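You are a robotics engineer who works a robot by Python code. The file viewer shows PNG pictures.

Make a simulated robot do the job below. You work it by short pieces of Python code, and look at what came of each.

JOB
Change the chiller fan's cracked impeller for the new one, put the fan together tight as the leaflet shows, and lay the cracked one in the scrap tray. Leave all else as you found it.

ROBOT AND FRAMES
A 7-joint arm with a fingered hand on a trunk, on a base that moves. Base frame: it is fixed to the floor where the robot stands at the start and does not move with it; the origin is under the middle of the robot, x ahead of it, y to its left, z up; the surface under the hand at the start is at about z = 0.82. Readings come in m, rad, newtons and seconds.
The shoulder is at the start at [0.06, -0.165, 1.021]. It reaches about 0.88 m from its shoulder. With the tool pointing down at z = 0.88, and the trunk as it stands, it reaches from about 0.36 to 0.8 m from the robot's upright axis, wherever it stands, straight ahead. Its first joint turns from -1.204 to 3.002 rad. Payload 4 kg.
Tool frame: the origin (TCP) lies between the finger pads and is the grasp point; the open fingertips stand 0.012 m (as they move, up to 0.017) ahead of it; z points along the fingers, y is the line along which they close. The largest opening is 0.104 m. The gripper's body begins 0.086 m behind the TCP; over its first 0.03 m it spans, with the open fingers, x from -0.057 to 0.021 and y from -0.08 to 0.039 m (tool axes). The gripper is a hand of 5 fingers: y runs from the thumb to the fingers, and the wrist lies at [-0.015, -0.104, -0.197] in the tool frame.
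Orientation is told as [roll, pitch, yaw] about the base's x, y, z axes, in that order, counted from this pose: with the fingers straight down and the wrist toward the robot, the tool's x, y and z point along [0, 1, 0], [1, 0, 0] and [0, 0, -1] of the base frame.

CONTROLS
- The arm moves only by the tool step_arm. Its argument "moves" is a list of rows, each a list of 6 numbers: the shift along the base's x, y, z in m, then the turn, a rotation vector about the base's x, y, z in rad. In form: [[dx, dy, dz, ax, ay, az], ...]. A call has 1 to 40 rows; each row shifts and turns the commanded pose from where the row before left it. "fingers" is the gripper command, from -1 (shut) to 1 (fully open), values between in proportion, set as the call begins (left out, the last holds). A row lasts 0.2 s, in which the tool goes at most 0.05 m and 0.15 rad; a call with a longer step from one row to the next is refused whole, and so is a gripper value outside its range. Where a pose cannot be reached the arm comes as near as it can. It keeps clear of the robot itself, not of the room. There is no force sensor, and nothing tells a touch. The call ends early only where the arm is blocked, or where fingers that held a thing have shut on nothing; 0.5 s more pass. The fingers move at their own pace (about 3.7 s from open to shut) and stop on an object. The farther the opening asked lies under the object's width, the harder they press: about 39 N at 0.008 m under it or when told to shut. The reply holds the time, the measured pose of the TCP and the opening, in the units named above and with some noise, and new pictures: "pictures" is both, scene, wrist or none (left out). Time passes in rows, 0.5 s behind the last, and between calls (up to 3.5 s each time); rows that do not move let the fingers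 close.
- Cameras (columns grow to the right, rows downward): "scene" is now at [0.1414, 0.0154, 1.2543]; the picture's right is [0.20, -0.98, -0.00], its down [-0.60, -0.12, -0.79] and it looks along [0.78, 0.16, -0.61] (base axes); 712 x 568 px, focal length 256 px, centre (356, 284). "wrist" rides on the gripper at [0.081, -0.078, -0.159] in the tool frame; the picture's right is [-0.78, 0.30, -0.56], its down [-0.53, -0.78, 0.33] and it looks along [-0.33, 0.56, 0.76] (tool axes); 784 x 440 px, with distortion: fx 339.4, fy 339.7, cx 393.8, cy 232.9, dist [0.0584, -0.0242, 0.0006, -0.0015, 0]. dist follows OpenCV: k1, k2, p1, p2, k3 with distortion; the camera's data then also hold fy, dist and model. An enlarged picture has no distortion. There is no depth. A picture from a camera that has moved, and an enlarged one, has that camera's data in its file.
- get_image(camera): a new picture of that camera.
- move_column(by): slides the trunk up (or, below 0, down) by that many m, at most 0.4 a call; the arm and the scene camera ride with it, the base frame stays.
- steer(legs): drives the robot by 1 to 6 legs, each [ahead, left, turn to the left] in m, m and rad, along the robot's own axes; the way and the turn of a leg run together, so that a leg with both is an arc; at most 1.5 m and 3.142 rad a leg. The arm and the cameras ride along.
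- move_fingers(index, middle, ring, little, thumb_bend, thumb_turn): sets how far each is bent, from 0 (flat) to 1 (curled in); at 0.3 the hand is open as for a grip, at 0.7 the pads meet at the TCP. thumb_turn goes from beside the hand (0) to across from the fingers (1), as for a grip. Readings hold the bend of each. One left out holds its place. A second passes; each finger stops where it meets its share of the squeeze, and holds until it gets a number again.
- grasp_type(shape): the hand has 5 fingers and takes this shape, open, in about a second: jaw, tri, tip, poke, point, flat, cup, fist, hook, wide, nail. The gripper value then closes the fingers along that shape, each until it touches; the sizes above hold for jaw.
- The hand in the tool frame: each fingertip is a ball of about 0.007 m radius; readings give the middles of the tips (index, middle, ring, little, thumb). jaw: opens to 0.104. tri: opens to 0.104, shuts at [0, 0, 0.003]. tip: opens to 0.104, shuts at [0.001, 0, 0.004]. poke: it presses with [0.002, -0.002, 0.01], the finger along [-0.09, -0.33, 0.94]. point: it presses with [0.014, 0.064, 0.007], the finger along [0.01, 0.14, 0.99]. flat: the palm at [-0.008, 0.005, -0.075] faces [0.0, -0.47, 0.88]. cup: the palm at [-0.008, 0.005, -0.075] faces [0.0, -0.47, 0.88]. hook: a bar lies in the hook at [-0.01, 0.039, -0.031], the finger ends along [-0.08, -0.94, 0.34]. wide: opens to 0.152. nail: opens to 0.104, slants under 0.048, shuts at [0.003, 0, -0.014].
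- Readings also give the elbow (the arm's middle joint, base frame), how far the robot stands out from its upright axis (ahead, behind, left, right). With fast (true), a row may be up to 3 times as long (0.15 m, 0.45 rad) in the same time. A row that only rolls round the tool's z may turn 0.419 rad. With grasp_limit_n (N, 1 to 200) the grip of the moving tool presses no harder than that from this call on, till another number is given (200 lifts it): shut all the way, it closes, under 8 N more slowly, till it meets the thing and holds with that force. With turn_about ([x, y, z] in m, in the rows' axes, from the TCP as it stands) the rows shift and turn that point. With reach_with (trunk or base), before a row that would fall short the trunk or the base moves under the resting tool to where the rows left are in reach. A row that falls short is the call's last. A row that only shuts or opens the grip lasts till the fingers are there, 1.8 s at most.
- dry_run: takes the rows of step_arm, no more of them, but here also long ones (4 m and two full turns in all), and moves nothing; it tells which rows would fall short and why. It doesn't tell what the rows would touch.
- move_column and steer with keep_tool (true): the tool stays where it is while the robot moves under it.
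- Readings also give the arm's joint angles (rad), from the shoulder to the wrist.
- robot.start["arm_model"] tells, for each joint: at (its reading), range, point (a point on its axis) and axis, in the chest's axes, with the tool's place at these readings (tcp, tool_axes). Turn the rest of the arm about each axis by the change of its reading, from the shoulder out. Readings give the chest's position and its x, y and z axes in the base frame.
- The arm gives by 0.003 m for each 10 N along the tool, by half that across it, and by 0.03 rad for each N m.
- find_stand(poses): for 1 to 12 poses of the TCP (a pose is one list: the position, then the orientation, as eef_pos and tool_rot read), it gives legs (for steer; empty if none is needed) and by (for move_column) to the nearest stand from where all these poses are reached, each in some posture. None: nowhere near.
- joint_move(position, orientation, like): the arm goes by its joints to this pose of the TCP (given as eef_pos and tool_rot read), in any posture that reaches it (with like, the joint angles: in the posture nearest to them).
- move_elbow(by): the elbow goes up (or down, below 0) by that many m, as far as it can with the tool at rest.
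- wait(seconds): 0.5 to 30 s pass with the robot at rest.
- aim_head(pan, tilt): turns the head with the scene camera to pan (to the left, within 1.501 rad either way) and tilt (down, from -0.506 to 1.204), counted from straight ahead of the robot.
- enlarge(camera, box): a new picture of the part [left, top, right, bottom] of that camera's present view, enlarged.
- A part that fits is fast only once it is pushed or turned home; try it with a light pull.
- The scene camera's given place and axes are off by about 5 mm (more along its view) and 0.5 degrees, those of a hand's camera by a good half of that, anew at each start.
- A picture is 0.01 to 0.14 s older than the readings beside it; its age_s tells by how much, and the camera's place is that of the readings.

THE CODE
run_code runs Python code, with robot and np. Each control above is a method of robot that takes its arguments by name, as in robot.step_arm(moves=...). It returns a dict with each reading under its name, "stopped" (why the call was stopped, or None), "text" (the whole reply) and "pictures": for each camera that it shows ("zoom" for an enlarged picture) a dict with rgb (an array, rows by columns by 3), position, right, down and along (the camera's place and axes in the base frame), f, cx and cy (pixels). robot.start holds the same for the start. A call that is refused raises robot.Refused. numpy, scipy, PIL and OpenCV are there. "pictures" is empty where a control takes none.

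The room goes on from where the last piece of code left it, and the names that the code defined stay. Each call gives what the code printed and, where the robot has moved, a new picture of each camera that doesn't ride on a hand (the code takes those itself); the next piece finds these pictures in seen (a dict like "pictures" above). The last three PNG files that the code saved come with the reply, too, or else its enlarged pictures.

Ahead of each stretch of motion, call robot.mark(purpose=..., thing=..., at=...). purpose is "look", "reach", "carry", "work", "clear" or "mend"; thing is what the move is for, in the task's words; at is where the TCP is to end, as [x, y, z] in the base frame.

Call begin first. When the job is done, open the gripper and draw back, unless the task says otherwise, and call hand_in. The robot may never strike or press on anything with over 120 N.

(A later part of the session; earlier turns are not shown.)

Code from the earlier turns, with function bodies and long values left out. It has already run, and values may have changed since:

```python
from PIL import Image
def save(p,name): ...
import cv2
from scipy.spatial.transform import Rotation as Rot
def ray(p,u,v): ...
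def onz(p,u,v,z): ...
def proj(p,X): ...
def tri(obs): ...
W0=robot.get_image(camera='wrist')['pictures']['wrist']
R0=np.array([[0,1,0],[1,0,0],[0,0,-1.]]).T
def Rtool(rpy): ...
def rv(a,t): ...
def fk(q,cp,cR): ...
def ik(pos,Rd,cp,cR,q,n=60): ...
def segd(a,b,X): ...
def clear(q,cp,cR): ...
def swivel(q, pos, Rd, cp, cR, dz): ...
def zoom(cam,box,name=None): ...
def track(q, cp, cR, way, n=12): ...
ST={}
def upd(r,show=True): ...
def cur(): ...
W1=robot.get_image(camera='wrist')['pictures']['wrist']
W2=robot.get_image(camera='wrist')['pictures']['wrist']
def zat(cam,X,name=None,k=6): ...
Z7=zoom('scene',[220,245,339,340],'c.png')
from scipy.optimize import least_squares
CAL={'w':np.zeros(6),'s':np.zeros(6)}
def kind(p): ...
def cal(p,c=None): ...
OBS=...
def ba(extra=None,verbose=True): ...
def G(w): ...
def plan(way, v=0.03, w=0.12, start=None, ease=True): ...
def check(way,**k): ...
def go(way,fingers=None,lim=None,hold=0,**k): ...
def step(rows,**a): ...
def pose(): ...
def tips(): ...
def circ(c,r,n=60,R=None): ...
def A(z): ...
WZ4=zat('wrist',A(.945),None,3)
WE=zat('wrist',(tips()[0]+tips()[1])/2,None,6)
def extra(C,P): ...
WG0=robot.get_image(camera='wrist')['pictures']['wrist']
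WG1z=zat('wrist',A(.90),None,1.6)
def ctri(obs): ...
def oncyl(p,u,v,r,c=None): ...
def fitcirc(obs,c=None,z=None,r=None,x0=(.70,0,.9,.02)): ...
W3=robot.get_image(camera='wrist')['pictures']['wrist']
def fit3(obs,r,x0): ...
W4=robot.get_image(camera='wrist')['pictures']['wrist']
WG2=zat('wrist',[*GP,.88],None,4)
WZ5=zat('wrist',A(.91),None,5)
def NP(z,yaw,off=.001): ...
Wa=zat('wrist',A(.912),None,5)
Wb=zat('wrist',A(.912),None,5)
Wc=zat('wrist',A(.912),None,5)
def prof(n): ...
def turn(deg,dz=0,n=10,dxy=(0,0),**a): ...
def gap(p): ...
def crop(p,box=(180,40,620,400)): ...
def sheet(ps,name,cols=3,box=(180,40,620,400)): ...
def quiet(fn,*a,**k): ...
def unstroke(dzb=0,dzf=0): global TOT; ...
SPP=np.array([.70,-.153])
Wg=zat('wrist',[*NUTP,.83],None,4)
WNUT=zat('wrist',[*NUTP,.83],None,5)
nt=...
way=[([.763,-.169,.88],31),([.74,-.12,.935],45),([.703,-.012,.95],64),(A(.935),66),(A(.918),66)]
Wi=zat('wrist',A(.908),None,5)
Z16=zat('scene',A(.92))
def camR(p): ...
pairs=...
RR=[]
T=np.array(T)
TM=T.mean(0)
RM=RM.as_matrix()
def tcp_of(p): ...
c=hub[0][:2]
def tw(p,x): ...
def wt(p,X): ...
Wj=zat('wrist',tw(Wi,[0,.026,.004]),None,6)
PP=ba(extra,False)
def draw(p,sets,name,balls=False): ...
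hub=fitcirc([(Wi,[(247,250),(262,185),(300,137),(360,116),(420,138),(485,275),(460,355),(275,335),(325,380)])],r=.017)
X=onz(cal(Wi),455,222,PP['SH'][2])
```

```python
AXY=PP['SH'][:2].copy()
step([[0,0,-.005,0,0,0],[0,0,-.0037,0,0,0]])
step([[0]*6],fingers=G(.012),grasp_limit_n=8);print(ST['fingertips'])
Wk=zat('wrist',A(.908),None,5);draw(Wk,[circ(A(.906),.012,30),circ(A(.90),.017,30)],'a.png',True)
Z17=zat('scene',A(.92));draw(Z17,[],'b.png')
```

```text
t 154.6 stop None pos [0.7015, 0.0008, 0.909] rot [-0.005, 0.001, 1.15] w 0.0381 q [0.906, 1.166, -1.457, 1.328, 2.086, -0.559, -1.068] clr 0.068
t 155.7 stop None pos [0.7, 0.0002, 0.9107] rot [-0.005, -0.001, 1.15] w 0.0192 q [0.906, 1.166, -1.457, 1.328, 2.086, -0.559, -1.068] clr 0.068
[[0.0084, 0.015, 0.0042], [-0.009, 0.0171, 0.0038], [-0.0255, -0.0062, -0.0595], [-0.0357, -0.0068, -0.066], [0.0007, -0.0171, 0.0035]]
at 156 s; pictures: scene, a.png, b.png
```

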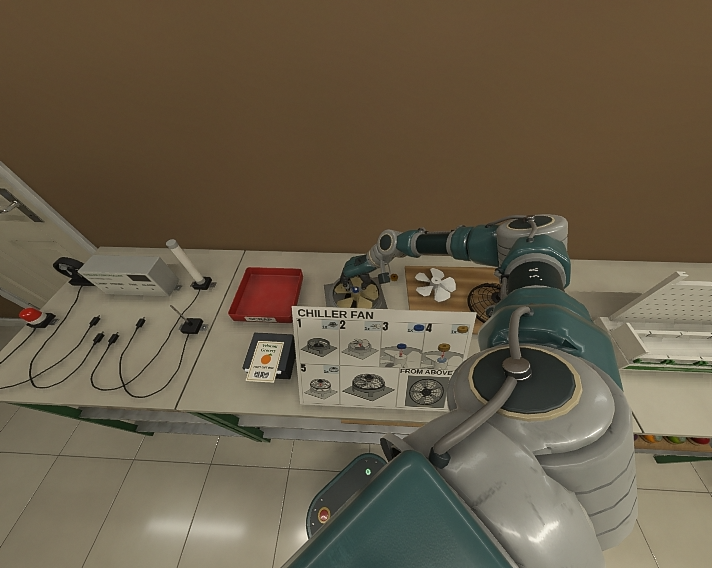

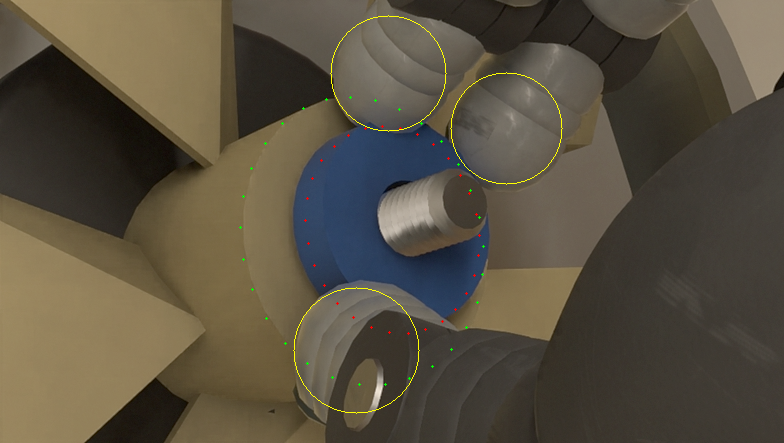

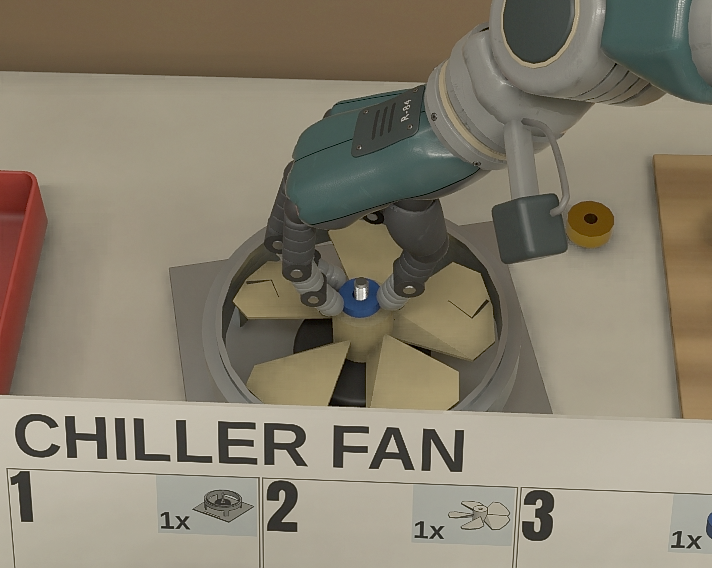

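```python
robot.mark(purpose='carry',thing='blue spacer',at=[*SPP,.831])
step([[0,0,.001,0,0,0],[0,0,.002,0,0,0]]+[[0,0,.004,0,0,0]]*6);print(ST['fingertips'])
Wl=zat('wrist',A(.925),None,5);draw(Wl,[],'a.png',True)
Z17=zat('scene',A(.92));draw(Z17,[],'b.png')
```

```text
t 157.8 stop None pos [0.7014, 0.0003, 0.9358] rot [-0.002, -0.001, 1.152] w 0.0176 q [0.949, 1.206, -1.456, 1.388, 2.035, -0.592, -0.993] clr 0.067
[[0.0081, 0.0163, 0.0041], [-0.0083, 0.014, 0.0028], [-0.025, -0.0042, -0.0649], [-0.0373, -0.0059, -0.0701], [0.0, -0.0151, 0.0018]]
at 158 s; pictures: scene, a.png, b.png
```

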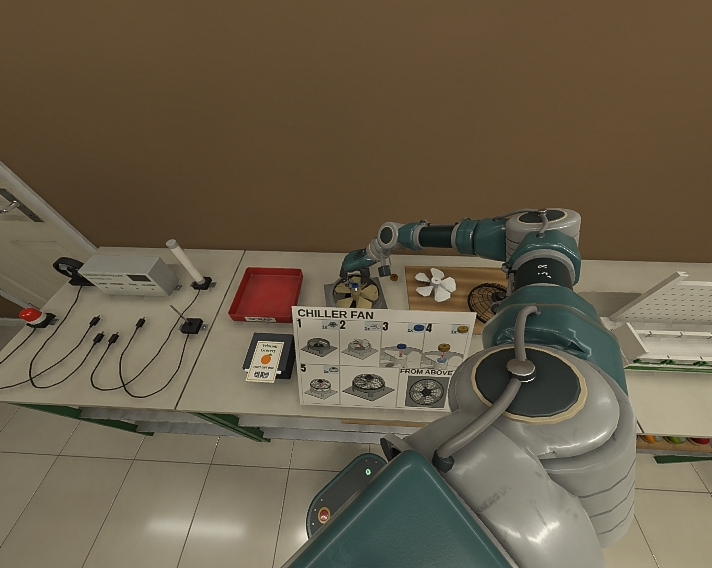

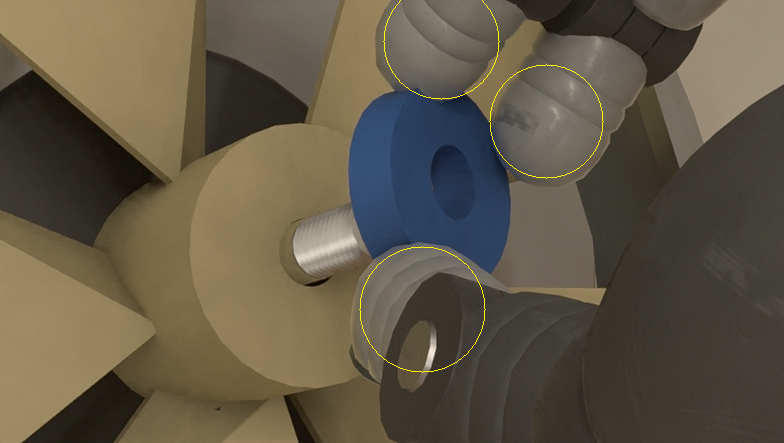

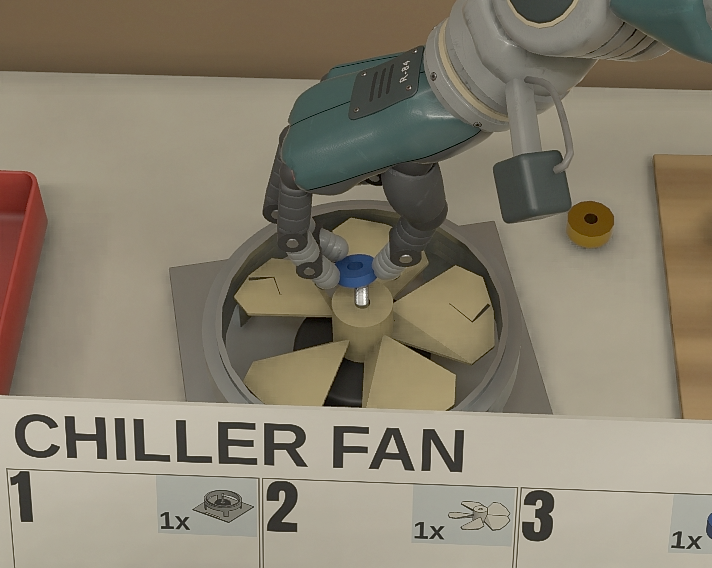

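```python
way=[([.70,-.03,.94],62),([.70,-.125,.925],46),([*SPP,.88],40),([*SPP,.842],40)]
check(way+[([*SPP,.83],40)],v=.02)
go(way,v=.02);print(ST['fingertips'])
Wm=zat('wrist',[*SPP,.835],None,5);draw(Wm,[circ([*SPP,.821],.012,24)],'a.png',True)
Z18=zat('scene',[.72,-.10,.86]);draw(Z18,[],'b.png')
```

```text
rows 13 model clr 0.045 err 0.0001 [ 0.5616  1.1681 -1.2874  1.0063  2.558  -0.4052 -1.3538] | dry: every row is in reach
t 161.0 stop None pos [0.6979, -0.1539, 0.8421] rot [-0.004, 0.001, 0.702] w 0.0142 q [0.564, 1.216, -1.288, 1.086, 2.508, -0.38, -1.293] clr 0.052
[[0.0091, 0.0154, 0.0058], [-0.0085, 0.013, 0.003], [-0.025, -0.0042, -0.0649], [-0.0373, -0.0059, -0.0701], [-0.0001, -0.0165, 0.0028]]
at 161 s; pictures: scene, a.png, b.png
```

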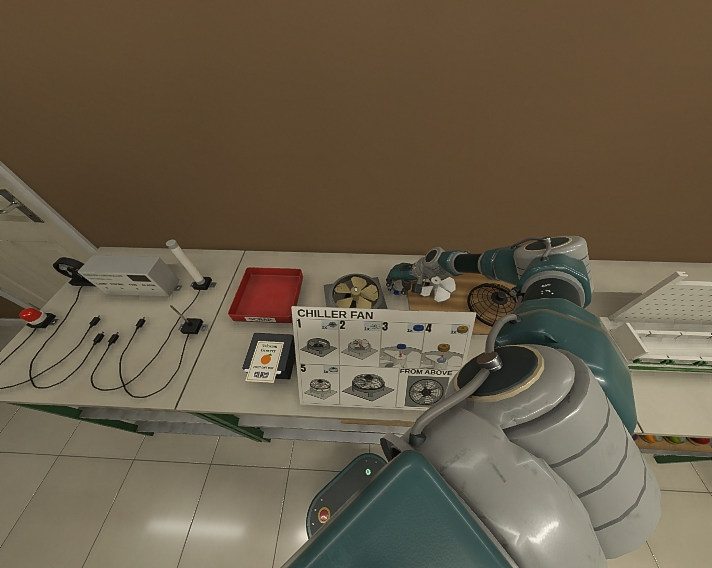

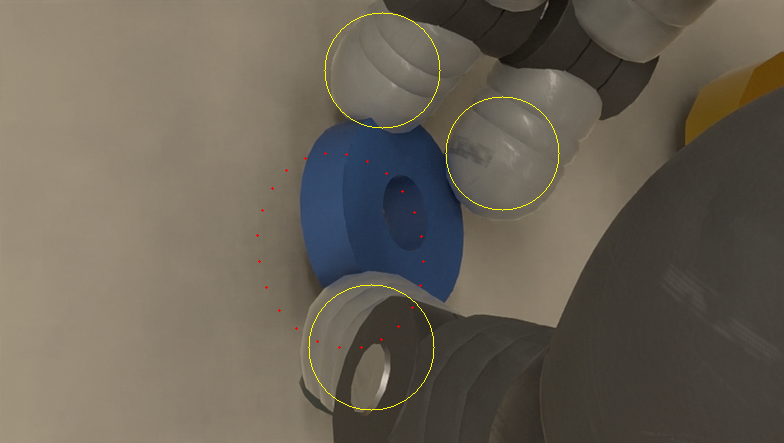

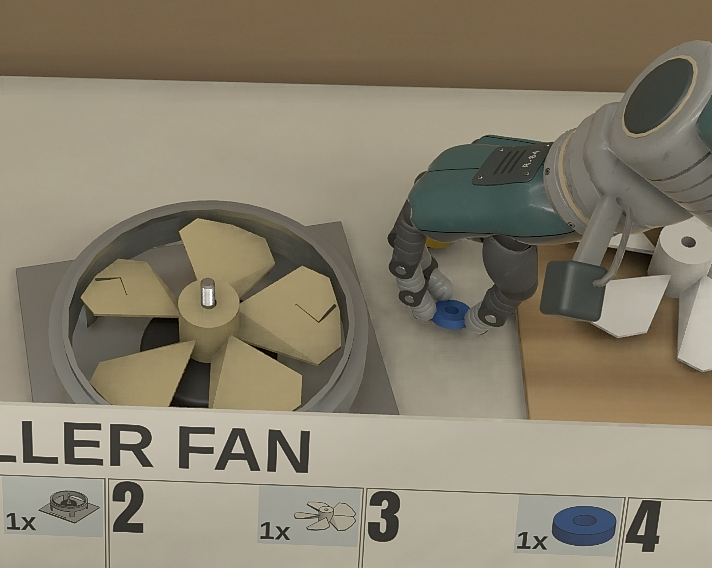

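```python
step([[0,0,-.003,0,0,0],[0,0,-.0025,0,0,0],[0,0,-.0015,0,0,0]]);print(ST['fingertips'])
robot.mark(purpose='clear',thing='blue spacer',at=[*SPP,.88])
step([[0]*6,[0]*6,[0]*6],fingers=G(.040));print(ST['fingertips'])
WSP=zat('wrist',[*SPP,.826],None,5);draw(WSP,[circ([*SPP,.821],.012,24)],'a.png',True)
Z18=zat('scene',[.72,-.10,.86]);draw(Z18,[],'b.png')
```

```text
t 162.1 stop None pos [0.6982, -0.1535, 0.8373] rot [-0.003, 0.003, 0.7] w 0.0142 q [0.508, 1.194, -1.208, 1.059, 2.457, -0.396, -1.279] clr 0.045
[[0.0091, 0.0154, 0.0058], [-0.0085, 0.013, 0.003], [-0.025, -0.0042, -0.0649], [-0.0373, -0.0059, -0.0701], [-0.0001, -0.0165, 0.0028]]
t 164.0 stop None pos [0.6983, -0.1534, 0.8374] rot [-0.003, 0.003, 0.7] w 0.0403 q [0.51, 1.194, -1.208, 1.059, 2.457, -0.396, -1.279] clr 0.045
[[0.0086, 0.0265, 0.0034], [-0.0083, 0.0269, 0.0042], [-0.0248, -0.0066, -0.0558], [-0.0363, -0.0093, -0.061], [0.0004, -0.0284, 0.0029]]
at 164 s; pictures: scene, a.png, b.png
```

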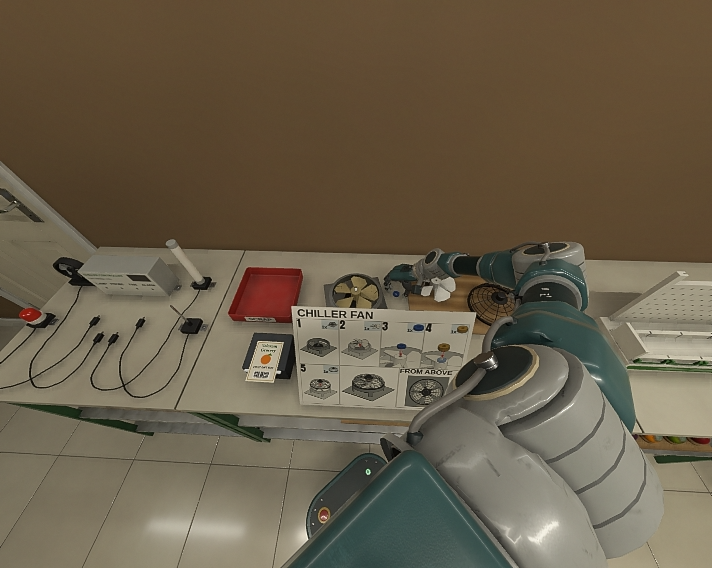

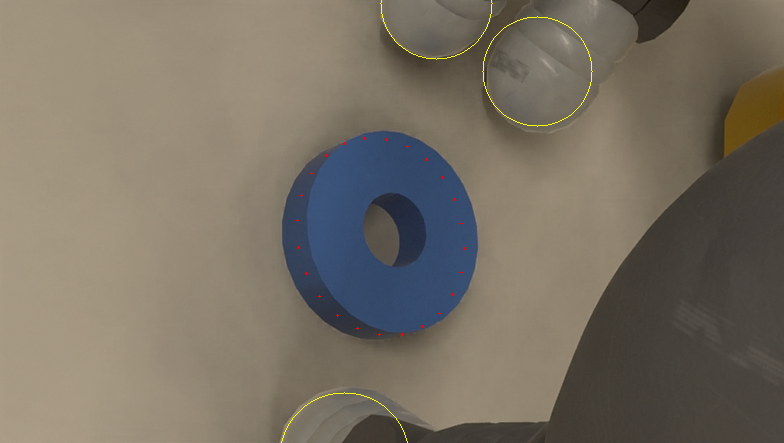

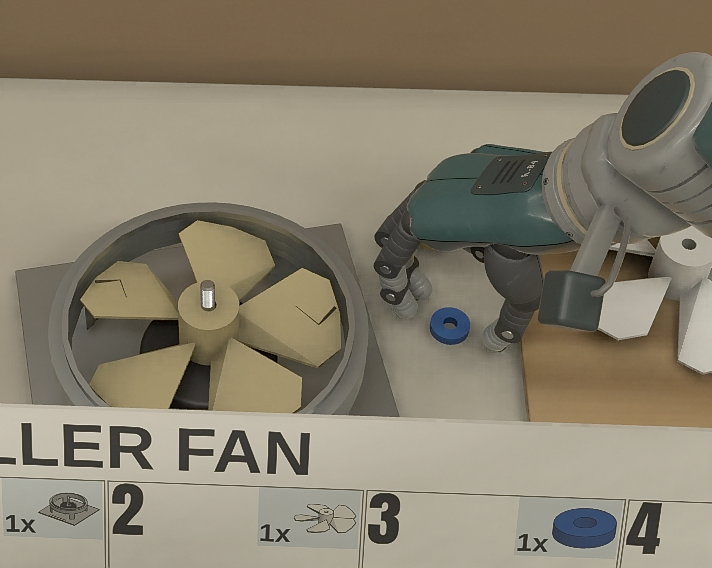

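```python
sp=fitcirc([(WSP,[(307,215),(325,160),(385,131),(440,157),(478,245),(460,305),(400,333),(340,303)])],r=.012,x0=(.7,-.15,.83,.012));print(sp)
print(fitcirc([(WSP,[(307,215),(325,160),(385,131),(440,157),(478,245),(460,305),(400,333),(340,303)])],z=.827,x0=(.7,-.15,.83,.012)))
print(fitcirc([(WSP,[(363,225),(392,193),(426,235),(398,267)])],z=.827,x0=(.7,-.15,.83,.004)))
print(ctri([(WSP,394.5,230),(Z18,450,322)]))
TR=np.array([onz(cal(Z7),*px,.8665) for px in[(163,132),(487,143),(425,432),(46,413)]]);TC=TR.mean(0)[:2];print(TR,TC)
print('blade tips',[np.linalg.norm(onz(cal(Z18),*px,.878)[:2]-AXY) for px in[(80,298),(343,340),(196,220),(90,390)]])
robot.mark(purpose='reach',thing='cracked impeller',at=list(A(.899)))
way=[([.699,-.153,.885],41),([.70,-.11,.94],47),([.70,-.012,.948],54),(A(.932),55),(A(.908),55)]
go(way,v=.03,fingers=G(.050),lim=15);print(ST['fingertips'])
Wn=zat('wrist',A(.90),None,4);draw(Wn,[circ(A(.90),.017,30),circ(A(.918),.003,12)],'a.png',True)
for y in (30,45):
    check([(A(.96),55),([.73,.08,.98],50),([*(TC+[-.008,-.008]),.95],y),([*(TC+[-.008,-.008]),.856],y)])
```

```text
(array([ 0.6984, -0.1528,  0.8262,  0.012 ]), array([ 0. ,  0.2,  0. , -0.2,  0. ,  0.2, -0.1, -0.2]))
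(array([ 0.6978, -0.1528,  0.827 ,  0.0119]), array([ 0. ,  0.2,  0. , -0.2,  0. ,  0.2, -0.1, -0.2]))
(array([ 0.6978, -0.1527,  0.827 ,  0.0044]), array([ 0., -0.,  0., -0.]))
(array([ 0.6978, -0.1527,  0.827 ]), [3.934206803895379e-05, 3.9342068038899646e-05])
[[0.9453 0.3532 0.8665]
 [0.878  0.1589 0.8665]
 [0.6799 0.2225 0.8665]
 [0.7505 0.4199 0.8665]] [0.8134 0.2886]
blade tips [0.07657050511297492, 0.07617484412963918, 0.0794543274277499, 0.0771107674634385]
t 166.5 stop None pos [0.7019, -0.0014, 0.9053] rot [0.005, 0.002, 0.961] w 0.0482 q [0.817, 1.185, -1.37, 1.395, 1.84, -0.459, -0.702] clr 0.061
[[0.0089, 0.0321, 0.0038], [-0.009, 0.0321, 0.0038], [-0.0248, -0.0066, -0.0558], [-0.0363, -0.0093, -0.061], [-0.0001, -0.0332, 0.0027]]
rows 17 model clr 0.019 err 0.0002 [ 1.0147  0.2811 -1.4265  0.5862  1.0308 -0.4978  0.37  ] | dry: every row is in reach
rows 17 model clr 0.022 err 0.0002 [ 1.0118  0.2385 -1.3166  0.426   1.495  -0.5054 -0.3972] | dry: every row is in reach
at 166 s; pictures: scene, a.png
```

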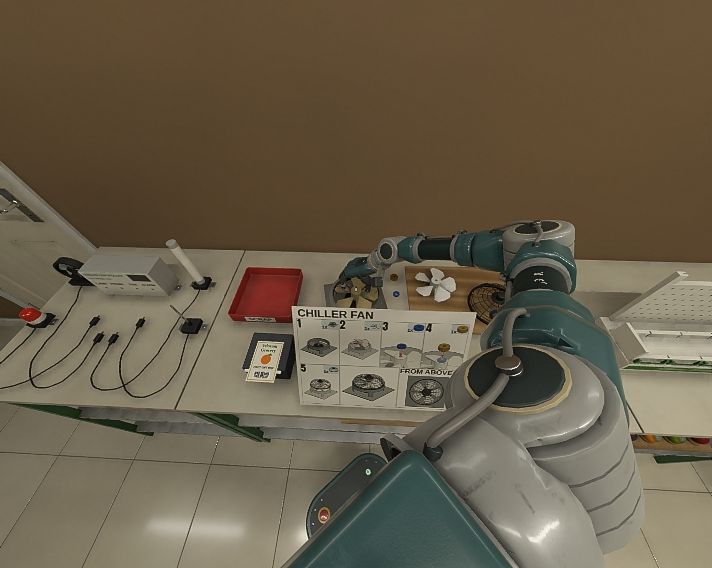

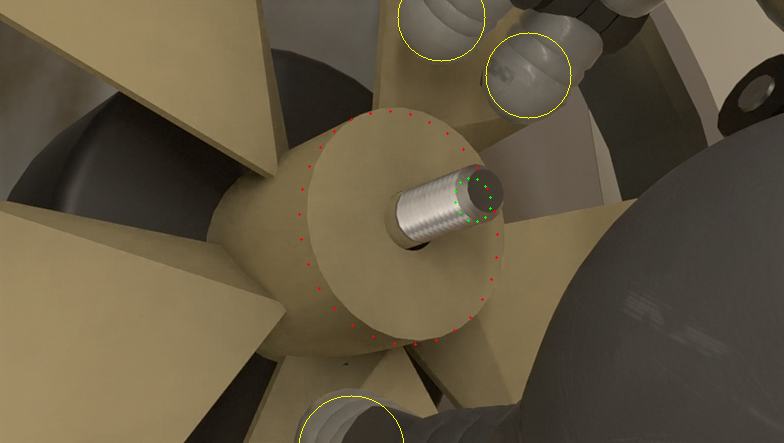

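```python
SPP=np.array([.6978,-.1527])
hp=[(306,205),(325,143),(390,107),(445,127),(504,250),(485,310),(420,340),(345,305)]
hub=fitcirc([(Wn,hp)],r=.017);print(hub,wt(Wn,hub[0][:3]),tcp_of(Wn)[0])
X=onz(cal(Wn),483,190,.918);print(X,wt(Wn,X))
print('protrusion',oncyl(Wn,483,190,0,hub[0][:2])[0][2]-hub[0][2])
q,cp,cR=cur();print(fk(q,cp,cR)[0])
t,R=tcp_of(Wn)
d=hub[0][:3]-R@np.array([0,.001,0])-t;d[2]=np.clip(d[2]-.0005,-.008,-.004);print(d)
step([[*(d*.6),0,0,0],[*(d*.4),0,0,0]])
step([[0]*6],fingers=G(.023),grasp_limit_n=18);print(ST['fingertips'])
Wo=zat('wrist',A(.90),None,4);draw(Wo,[],'a.png',True)
robot.mark(purpose='work',thing='cracked impeller',at=list(A(.965)))
step([[0,0,.002,0,0,0]]+[[0,0,.004,0,0,0]]*3);print(ST['fingertips'])
Wp=zat('wrist',A(.91),None,4);draw(Wp,[],'b.png',True)
Z19=zat('scene',A(.92));draw(Z19,[[PP['PFL'],PP['PFR']]],'c.png')
```

```text
(array([ 0.7005, -0.0011,  0.9013,  0.017 ]), array([ 0.1,  0.3,  0.1, -0.5,  0. ,  0.5, -0.2, -0.4])) [0.0016 0.0001 0.005 ] [ 0.7018 -0.0021  0.9063]
[ 0.7021 -0.0001  0.918 ] [ 0.001   0.0018 -0.0117]
protrusion 0.018861162503741258
[ 0.7002 -0.0019  0.908 ]
[-0.0019  0.0002 -0.0055]
t 167.1 stop None pos [0.6983, -0.0016, 0.8998] rot [0.005, 0.004, 0.961] w 0.0482 q [0.806, 1.178, -1.37, 1.389, 1.84, -0.45, -0.707] clr 0.061
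t 168.4 stop None pos [0.6999, -0.002, 0.9] rot [0.004, 0.002, 0.961] w 0.0277 q [0.806, 1.178, -1.37, 1.391, 1.838, -0.449, -0.705] clr 0.061
[[0.0092, 0.0205, 0.0025], [-0.0085, 0.02, 0.0034], [-0.0241, -0.0069, -0.0622], [-0.0356, -0.0081, -0.068], [0.0001, -0.0193, 0.0015]]
t 169.6 stop None pos [0.6996, -0.0007, 0.914] rot [0.004, 0.001, 0.958] w 0.0271 q [0.827, 1.203, -1.372, 1.429, 1.803, -0.463, -0.656] clr 0.056
[[0.0092, 0.0205, 0.0025], [-0.0085, 0.02, 0.0034], [-0.0247, -0.0038, -0.0666], [-0.0367, -0.0054, -0.0712], [0.0001, -0.0193, 0.0015]]
at 170 s; pictures: scene, a.png, b.png, c.png
```

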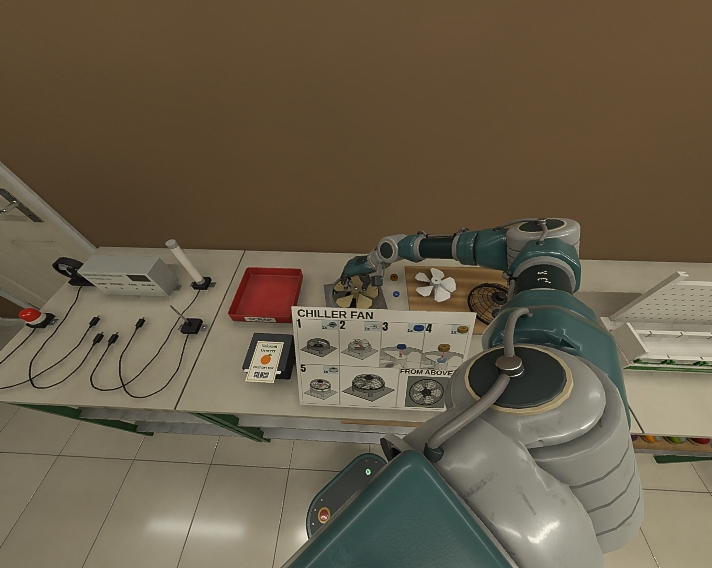

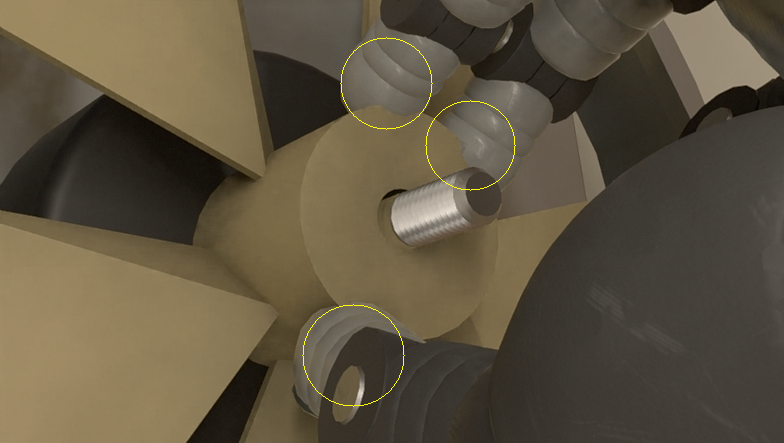

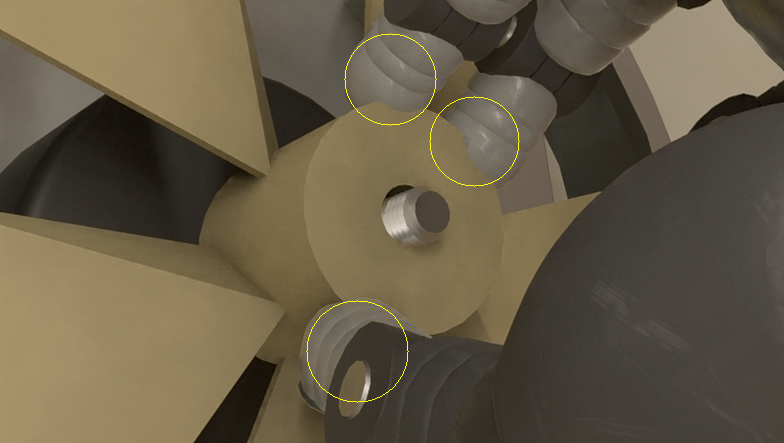

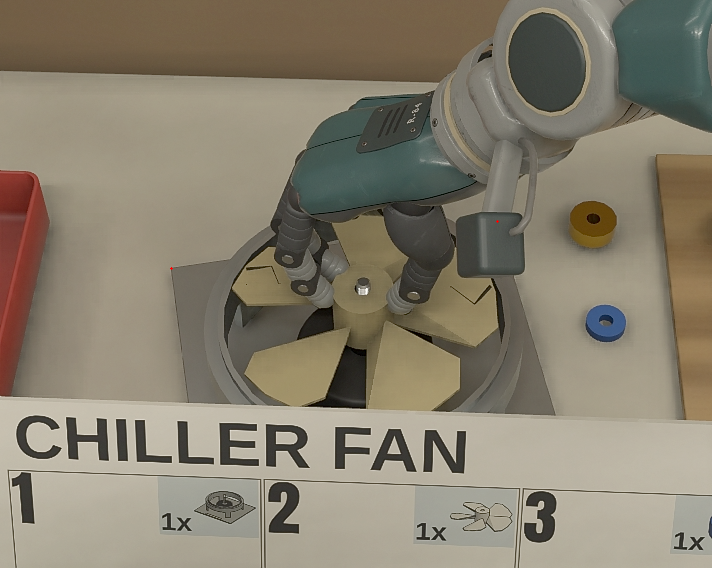

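```python
step([[0,0,.006,0,0,0]]+[[0,0,.008,0,0,0]]*6)
Wq=zat('wrist',A(.94),None,2.5);draw(Wq,[],'c.png')
print(ST['fingertips'])
if ST['gripper_width']>.025 and ST['eef_pos'][2]>.957:
    robot.mark(purpose='carry',thing='cracked impeller',at=[*TC,.857])
    TP=TC+[-.002,-.004]
    go([([.703,.01,.975],54),([.735,.10,.975],48),([*TP,.94],38),([*TP,.905],38)],v=.03)
    print(ST['elbow'],ST['chest position'])
    Wr=robot.get_image(camera='wrist')['pictures']['wrist'];draw(Wr,[],'a.png')
    Z20=zat('scene',[.72,.24,.95],None,4);draw(Z20,[circ([*TP,.8665],.078)],'b.png')
    check([([*TP,.856],38)],v=.01)
```

```text
t 171.6 stop None pos [0.6976, -0.002, 0.9674] rot [0.004, 0.001, 0.96] w 0.0275 q [0.897, 1.288, -1.342, 1.543, 1.737, -0.555, -0.543] clr 0.066
[[0.0077, 0.0221, 0.0041], [-0.0085, 0.02, 0.0034], [-0.0247, -0.0038, -0.0666], [-0.0367, -0.0054, -0.0712], [0.0014, -0.0173, 0.0021]]
t 174.9 stop None pos [0.8138, 0.2846, 0.9053] rot [-0.002, -0.004, 0.662] w 0.0265 q [1.072, 0.377, -1.391, 0.745, 1.136, -0.581, 0.18] clr 0.057
[0.5052, 0.0164, 1.2201] [0.0899, 0.1391, 1.3713]
rows 6 model clr 0.019 err 0.0002 [ 1.0112  0.2269 -1.3202  0.434   1.3135 -0.4829 -0.1281] | dry: every row is in reach
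at 175 s; pictures: scene, c.png, a.png, b.png
```

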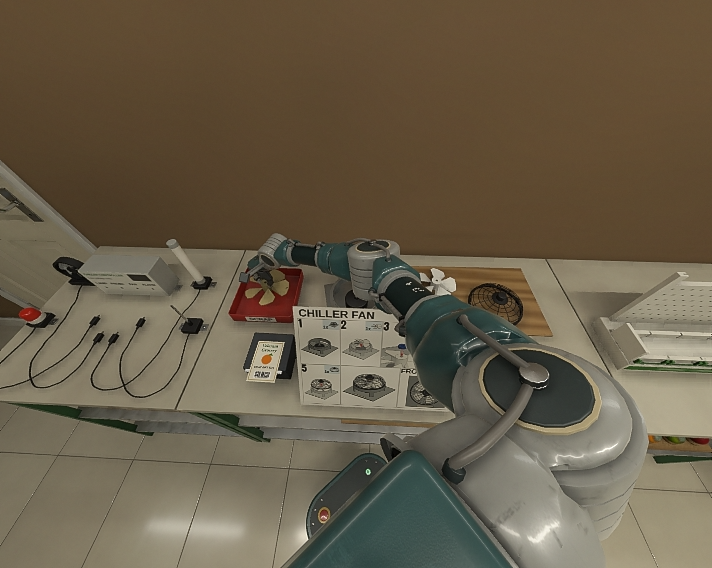

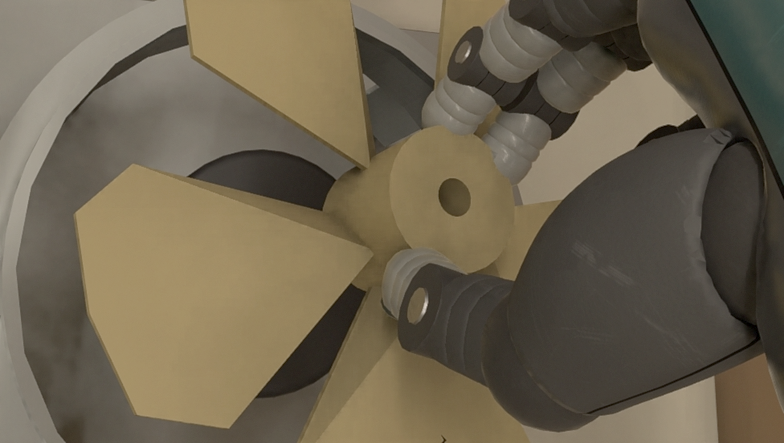

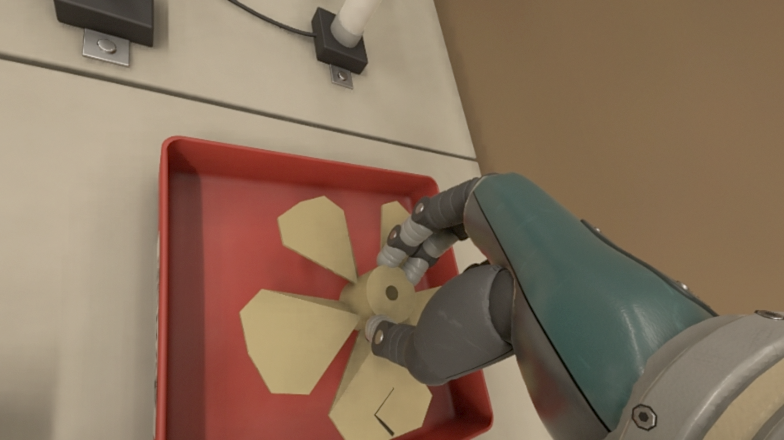

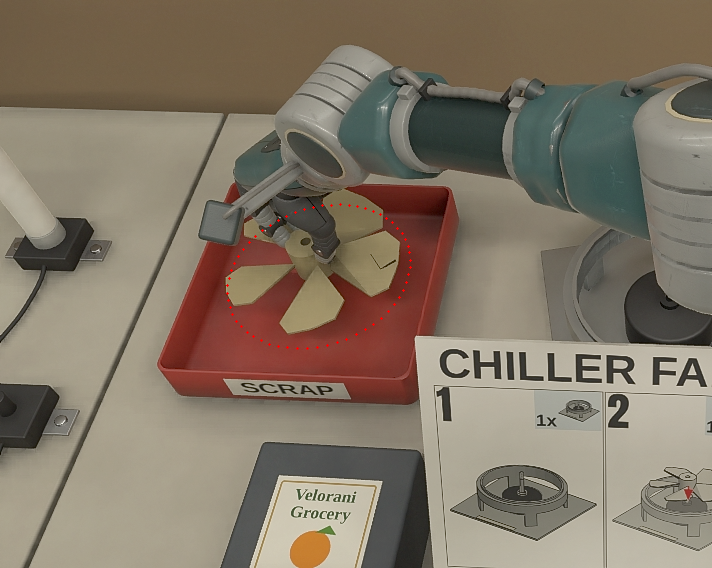

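```python
go([([*TP,.8565],38)],v=.011);print(ST['fingertips'],ST['elbow'],ST['chest position'])
Wr=robot.get_image(camera='wrist')['pictures']['wrist'];draw(Wr,[],'a.png')
Z20=zat('scene',[.72,.24,.95],None,4);draw(Z20,[],'b.png')
```

```text
t 176.5 stop None pos [0.812, 0.2854, 0.8572] rot [0.003, -0.001, 0.663] w 0.0265 q [1.011, 0.248, -1.326, 0.487, 1.26, -0.489, -0.059] clr 0.021
[[0.0088, 0.021, 0.0043], [-0.0089, 0.0209, 0.0041], [-0.0247, -0.0038, -0.0666], [-0.0367, -0.0054, -0.0712], [0.0004, -0.0194, 0.0019]] [0.4896, 0.0557, 1.1974] [0.0895, 0.1393, 1.3713]
at 176 s; pictures: scene, a.png, b.png
```

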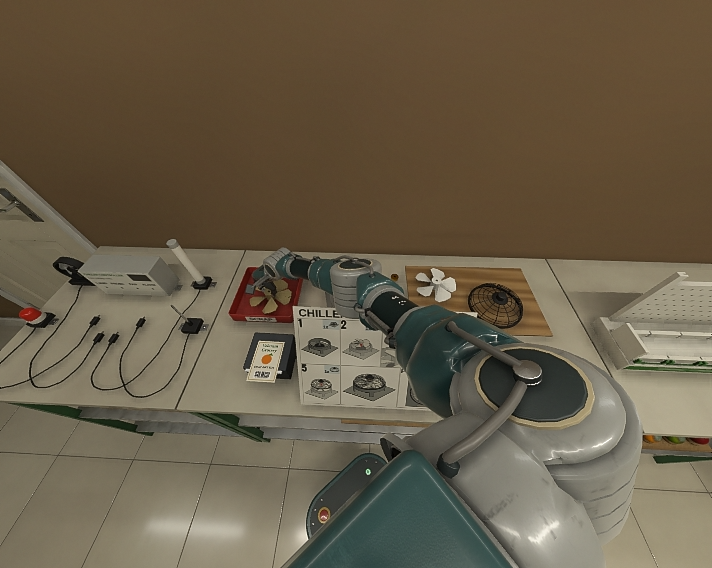

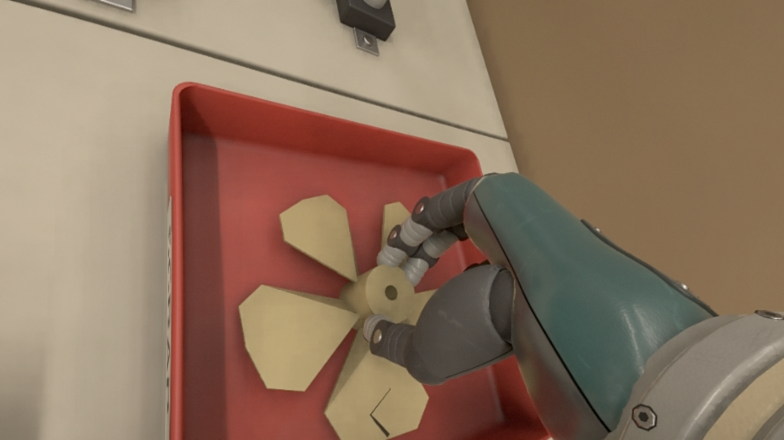

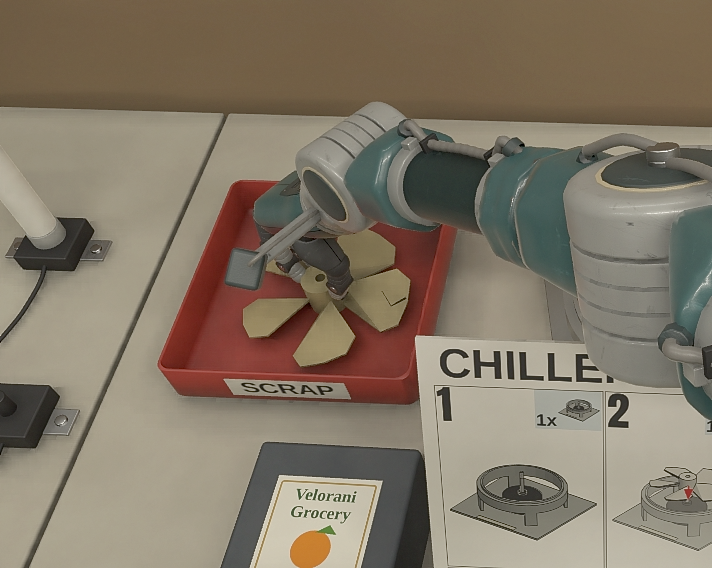

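```python
robot.mark(purpose='clear',thing='cracked impeller',at=[*TP,.92])
step([[0]*6]*2,fingers=G(.050));print(ST['fingertips'])
NW=PP['NEW'][:2]
way=[([*TP,.905],38),([.78,.19,.975],35),([.72,-.05,.98],22),([.692,-.27,.935],10),([*NW,.90],8),([*NW,.873],8)]
check(way+[([*NW,.86],8)],v=.045)
robot.mark(purpose='reach',thing='new impeller',at=[*NW,.861])
go(way,v=.042);print(ST['fingertips'])
Ws=zat('wrist',[*NW,.86],None,4);draw(Ws,[circ([*NW,.8624],.017,30)],'a.png',True)
Z21=zat('scene',A(.89));draw(Z21,[],'b.png')
Z22=zat('scene',[*TP,.84]);draw(Z22,[],'c.png')
```

```text
t 178.8 stop None pos [0.8115, 0.2853, 0.857] rot [0.001, 0.0, 0.663] w 0.05 q [1.011, 0.251, -1.33, 0.494, 1.253, -0.49, -0.051] clr 0.022
[[0.0086, 0.0319, 0.0041], [-0.0093, 0.0328, 0.0041], [-0.0246, -0.0068, -0.0547], [-0.0362, -0.0079, -0.0619], [0.0014, -0.0329, 0.0025]]
rows 18 model clr 0.019 err 0.0002 [ 0.4124  1.3344 -1.2558  0.9878  2.7873 -0.2198 -1.1138] | dry: every row is in reach
t 183.7 stop None pos [0.6868, -0.2968, 0.8715] rot [0.005, 0.004, 0.139] w 0.05 q [0.36, 1.384, -1.18, 1.075, 2.597, -0.197, -0.927] clr 0.089
[[0.0086, 0.0319, 0.0041], [-0.0093, 0.0328, 0.0041], [-0.0246, -0.0068, -0.0547], [-0.0362, -0.0079, -0.0619], [0.0014, -0.0329, 0.0025]]
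at 184 s; pictures: scene, a.png, b.png, c.png
```

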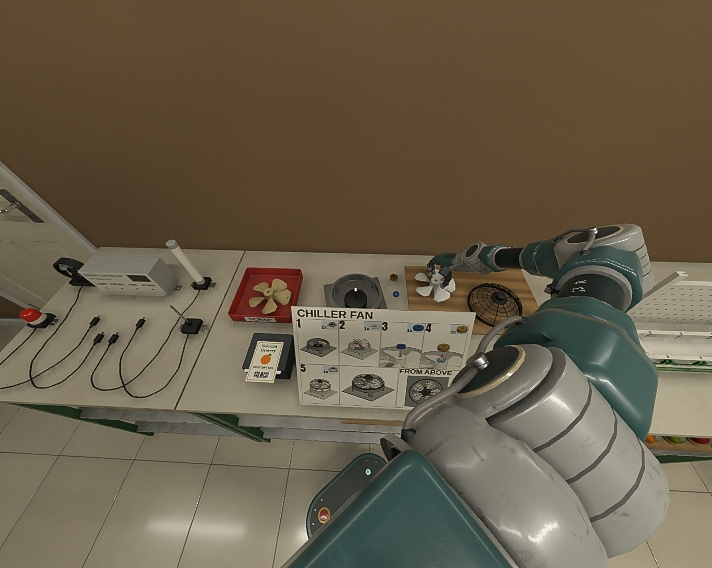

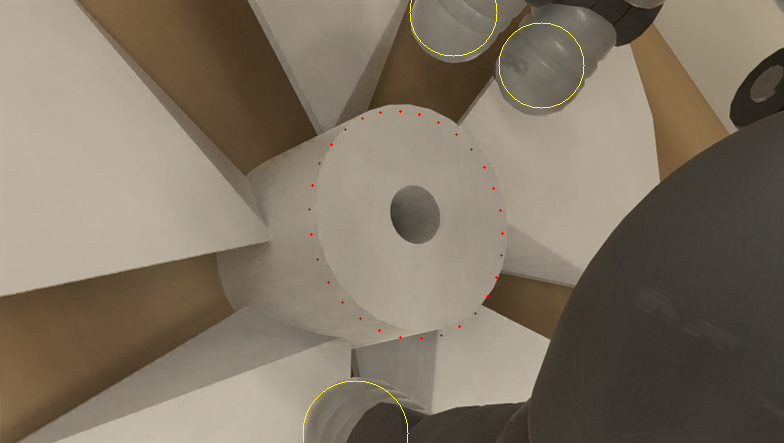

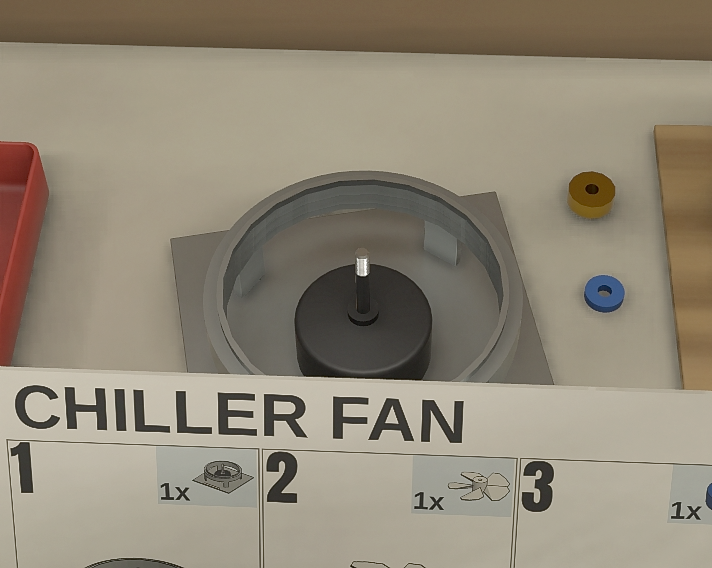

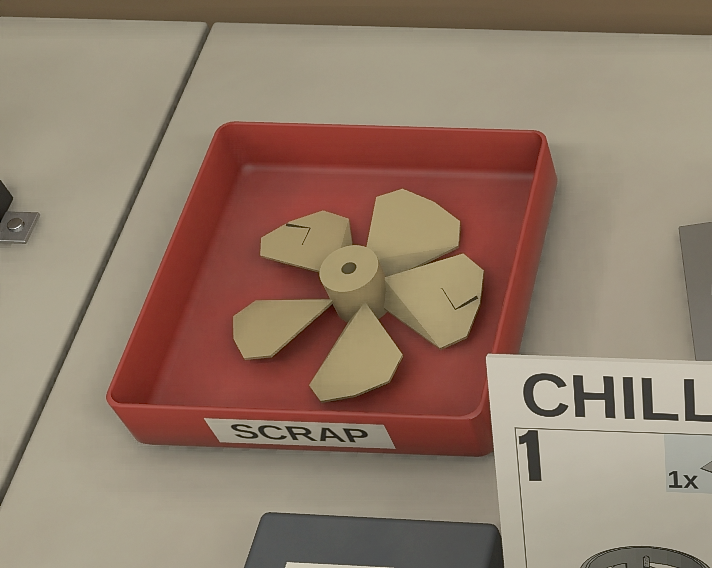

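```python
hub=fitcirc([(Ws,[(316,200),(335,138),(400,104),(455,125),(508,235),(490,295),(420,331),(355,298)])],r=.017,x0=(*NW,.86,.017));print(hub,wt(Ws,hub[0][:3]))
X=onz(cal(Ws),415,214.5,.862);print(X,wt(Ws,X))
t,R=tcp_of(Ws)
d=(X+hub[0][:3])/2-R@np.array([0,.001,0])-t;d[2]-=.0012;print(d)
step([[*(d*.6),0,0,0],[*(d*.4),0,0,0]],fingers=G(.045))
WI0=zoom('wrist',[215,175,535,440]);draw(WI0,[],'a.png')
step([[0]*6],fingers=G(.023),grasp_limit_n=18);print(ST['fingertips'])
robot.mark(purpose='carry',thing='new impeller',at=list(A(.90)))
step([[0,0,.002,0,0,0],[0,0,.006,0,0,0],[0,0,.012,0,0,0]]);print(ST['fingertips'])
WI1=zoom('wrist',[215,175,535,440]);draw(WI1,[],'b.png')
```

```text
(array([ 0.6903, -0.2987,  0.8625,  0.017 ]), array([ 0. ,  0.2,  0.1, -0.3,  0.1,  0.2,  0. , -0.3])) [-0.0006  0.0024  0.0111]
[ 0.6905 -0.2987  0.862 ] [-0.0007  0.0025  0.0116]
[ 0.0015 -0.0004 -0.0125]
t 185.1 stop None pos [0.6898, -0.2973, 0.8598] rot [0.005, 0.004, 0.139] w 0.0456 q [0.339, 1.34, -1.145, 1.018, 2.608, -0.215, -0.963] clr 0.081
t 186.4 stop None pos [0.6896, -0.2973, 0.8597] rot [0.005, 0.004, 0.139] w 0.0288 q [0.339, 1.34, -1.145, 1.018, 2.608, -0.215, -0.963] clr 0.081
[[0.0093, 0.0208, 0.0041], [-0.0093, 0.0202, 0.0028], [-0.0252, -0.0071, -0.0615], [-0.0361, -0.0071, -0.0661], [-0.0002, -0.0187, 0.002]]
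t 187.5 stop None pos [0.6894, -0.2988, 0.8807] rot [0.005, 0.002, 0.139] w 0.0266 q [0.29, 1.398, -1.079, 1.093, 2.468, -0.211, -0.815] clr 0.096
[[0.0083, 0.0222, 0.0039], [-0.0093, 0.0202, 0.0028], [-0.024, -0.0051, -0.0645], [-0.0372, -0.0049, -0.0701], [0.0008, -0.019, 0.0027]]
at 188 s; pictures: scene, a.png, b.png
```

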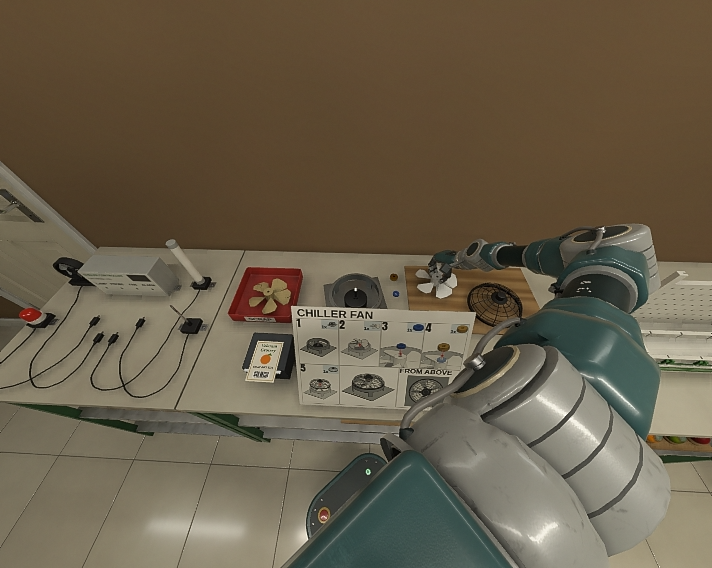

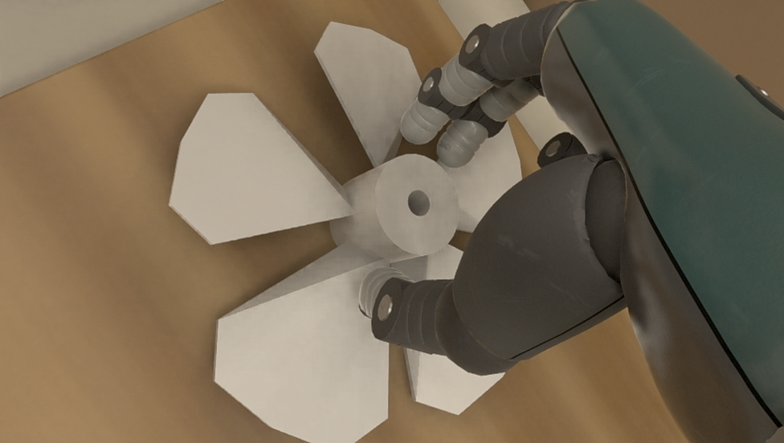

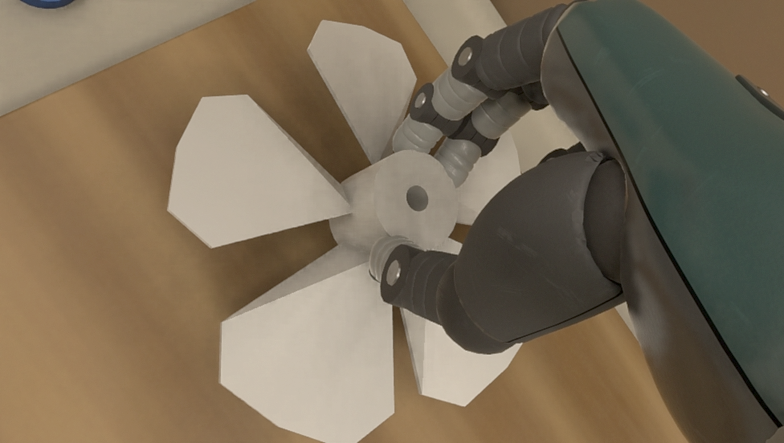

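```python
I0={('a',1):(252,93),('b',1):(208,93),('d',1):(170,205),('e',1):(212,244),('f',1):(352,215),('b',0):(407,48),('d',0):(331,21),('e',0):(316,50),('f',0):(377,165),('a',2):(219,319),('b',2):(215,381),('e',2):(389,418),('a',3):(417,399),('b',3):(459,414)}
I1={('a',1):(247,95),('b',1):(202,97),('d',1):(168,209),('e',1):(212,247),('f',1):(352,212),('a',0):(417,80),('b',0):(401,43),('d',0):(323,19),('e',0):(308,49),('f',0):(374,162),('a',2):(222,323),('b',2):(220,383),('e',2):(395,412),('a',3):(423,393),('b',3):(465,406),('h',0):(417,198)}
c0=onz(cal(WI0),418.5,203,tcp_of(WI0)[0][2]+.0022);print(c0)
MI={'h':np.zeros(3)}
Rz=lambda a:rv([0,0,1],a)
for n in 'abdef':
    Am=np.zeros((3,3));b=np.zeros(3);L=[]
    for (m,k),px in I0.items():
        if m==n:
            o,d=ray(cal(WI0),*px);Q=Rz(-k*2*np.pi/5);o=Q@(o-c0);d=Q@d;M=np.eye(3)-np.outer(d,d);Am+=M;b+=M@o;L.append((o,d))
    MI[n]=np.linalg.solve(Am,b);print(n,MI[n],[round(np.linalg.norm(np.cross(MI[n]-o,d))*1000,2) for o,d in L])
def imp_pose(p,I):
    t,R=tcp_of(p);pc=cal(p);M=np.array([Rz(k*2*np.pi/5)@MI[n] for n,k in I]);U=np.array(list(I.values()),float)
    y0=Rot.from_matrix(R@R0.T).as_euler('xyz')[2]-.139
    f=lambda x:(proj(pc,x[:3]+M@(Rot.from_rotvec([x[3],x[4],0]).as_matrix()@Rz(x[5])).T)-U).ravel()
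    s=least_squares(f,np.r_[t,0,0,y0],x_scale=.01);n=Rot.from_rotvec([s.x[3],s.x[4],0]).apply([0,0,1])
    return s.x[:3],n,np.abs(s.fun).max()
c,n,e=imp_pose(WI1,I1);print(c,n,e,'tool top',wt(WI1,c),'bottom',wt(WI1,c-.034*n))
c,n,e=imp_pose(WI0,{**I0,('h',0):(418.5,203)});print(c,n,e)
way=[([*NW,.925],10),([.692,-.20,.985],28),([.699,-.02,1.0],56),(A(.992),58)]
check(way,v=.03)
go(way,v=.03);print(ST['fingertips'])
WI2=zoom('wrist',[215,175,535,440]);draw(WI2,[],'a.png')
WI2z=zat('wrist',A(.918),None,6);draw(WI2z,[circ(A(.918),.003,12)],'b.png')
Z23=zat('scene',A(.94));draw(Z23,[],'c.png')
```

```text
[ 0.6884 -0.2976  0.8628]
a [ 0.0629  0.011  -0.0294] [0.2, 0.39, 0.34]
b [ 0.0698  0.0259 -0.026 ] [0.1, 0.17, 0.13, 0.2]
d [ 0.0457  0.0588 -0.0158] [0.23, 0.23]
e [ 0.0294  0.0568 -0.0127] [0.34, 0.36, 0.28]
f [ 0.0093  0.0149 -0.0142] [0.17, 0.17]
[ 0.6898 -0.2945  0.8831] [0.0016 0.0224 0.9997] 1.2158822011935086 tool top [ 0.0026  0.0004 -0.0023] bottom [0.0017 0.0003 0.0317]
[ 0.6884 -0.2975  0.8629] [-0.0029  0.0058  1.    ] 0.9770248960671211
rows 14 model clr 0.081 err 0.0002 [ 0.6549  1.2556 -0.9577  1.5432  1.6738 -0.7202 -0.5901] | dry: every row is in reach
t 191.2 stop None pos [0.7007, -0.0012, 0.9933] rot [-0.002, -0.005, 1.007] w 0.0267 q [0.621, 1.267, -0.927, 1.564, 1.662, -0.709, -0.578] clr 0.077
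[[0.008, 0.0206, 0.0039], [-0.0089, 0.0202, 0.0039], [-0.0253, -0.0043, -0.0661], [-0.0372, -0.0049, -0.0701], [0.0001, -0.02, 0.0032]]
at 191 s; pictures: scene, a.png, b.png, c.png
```

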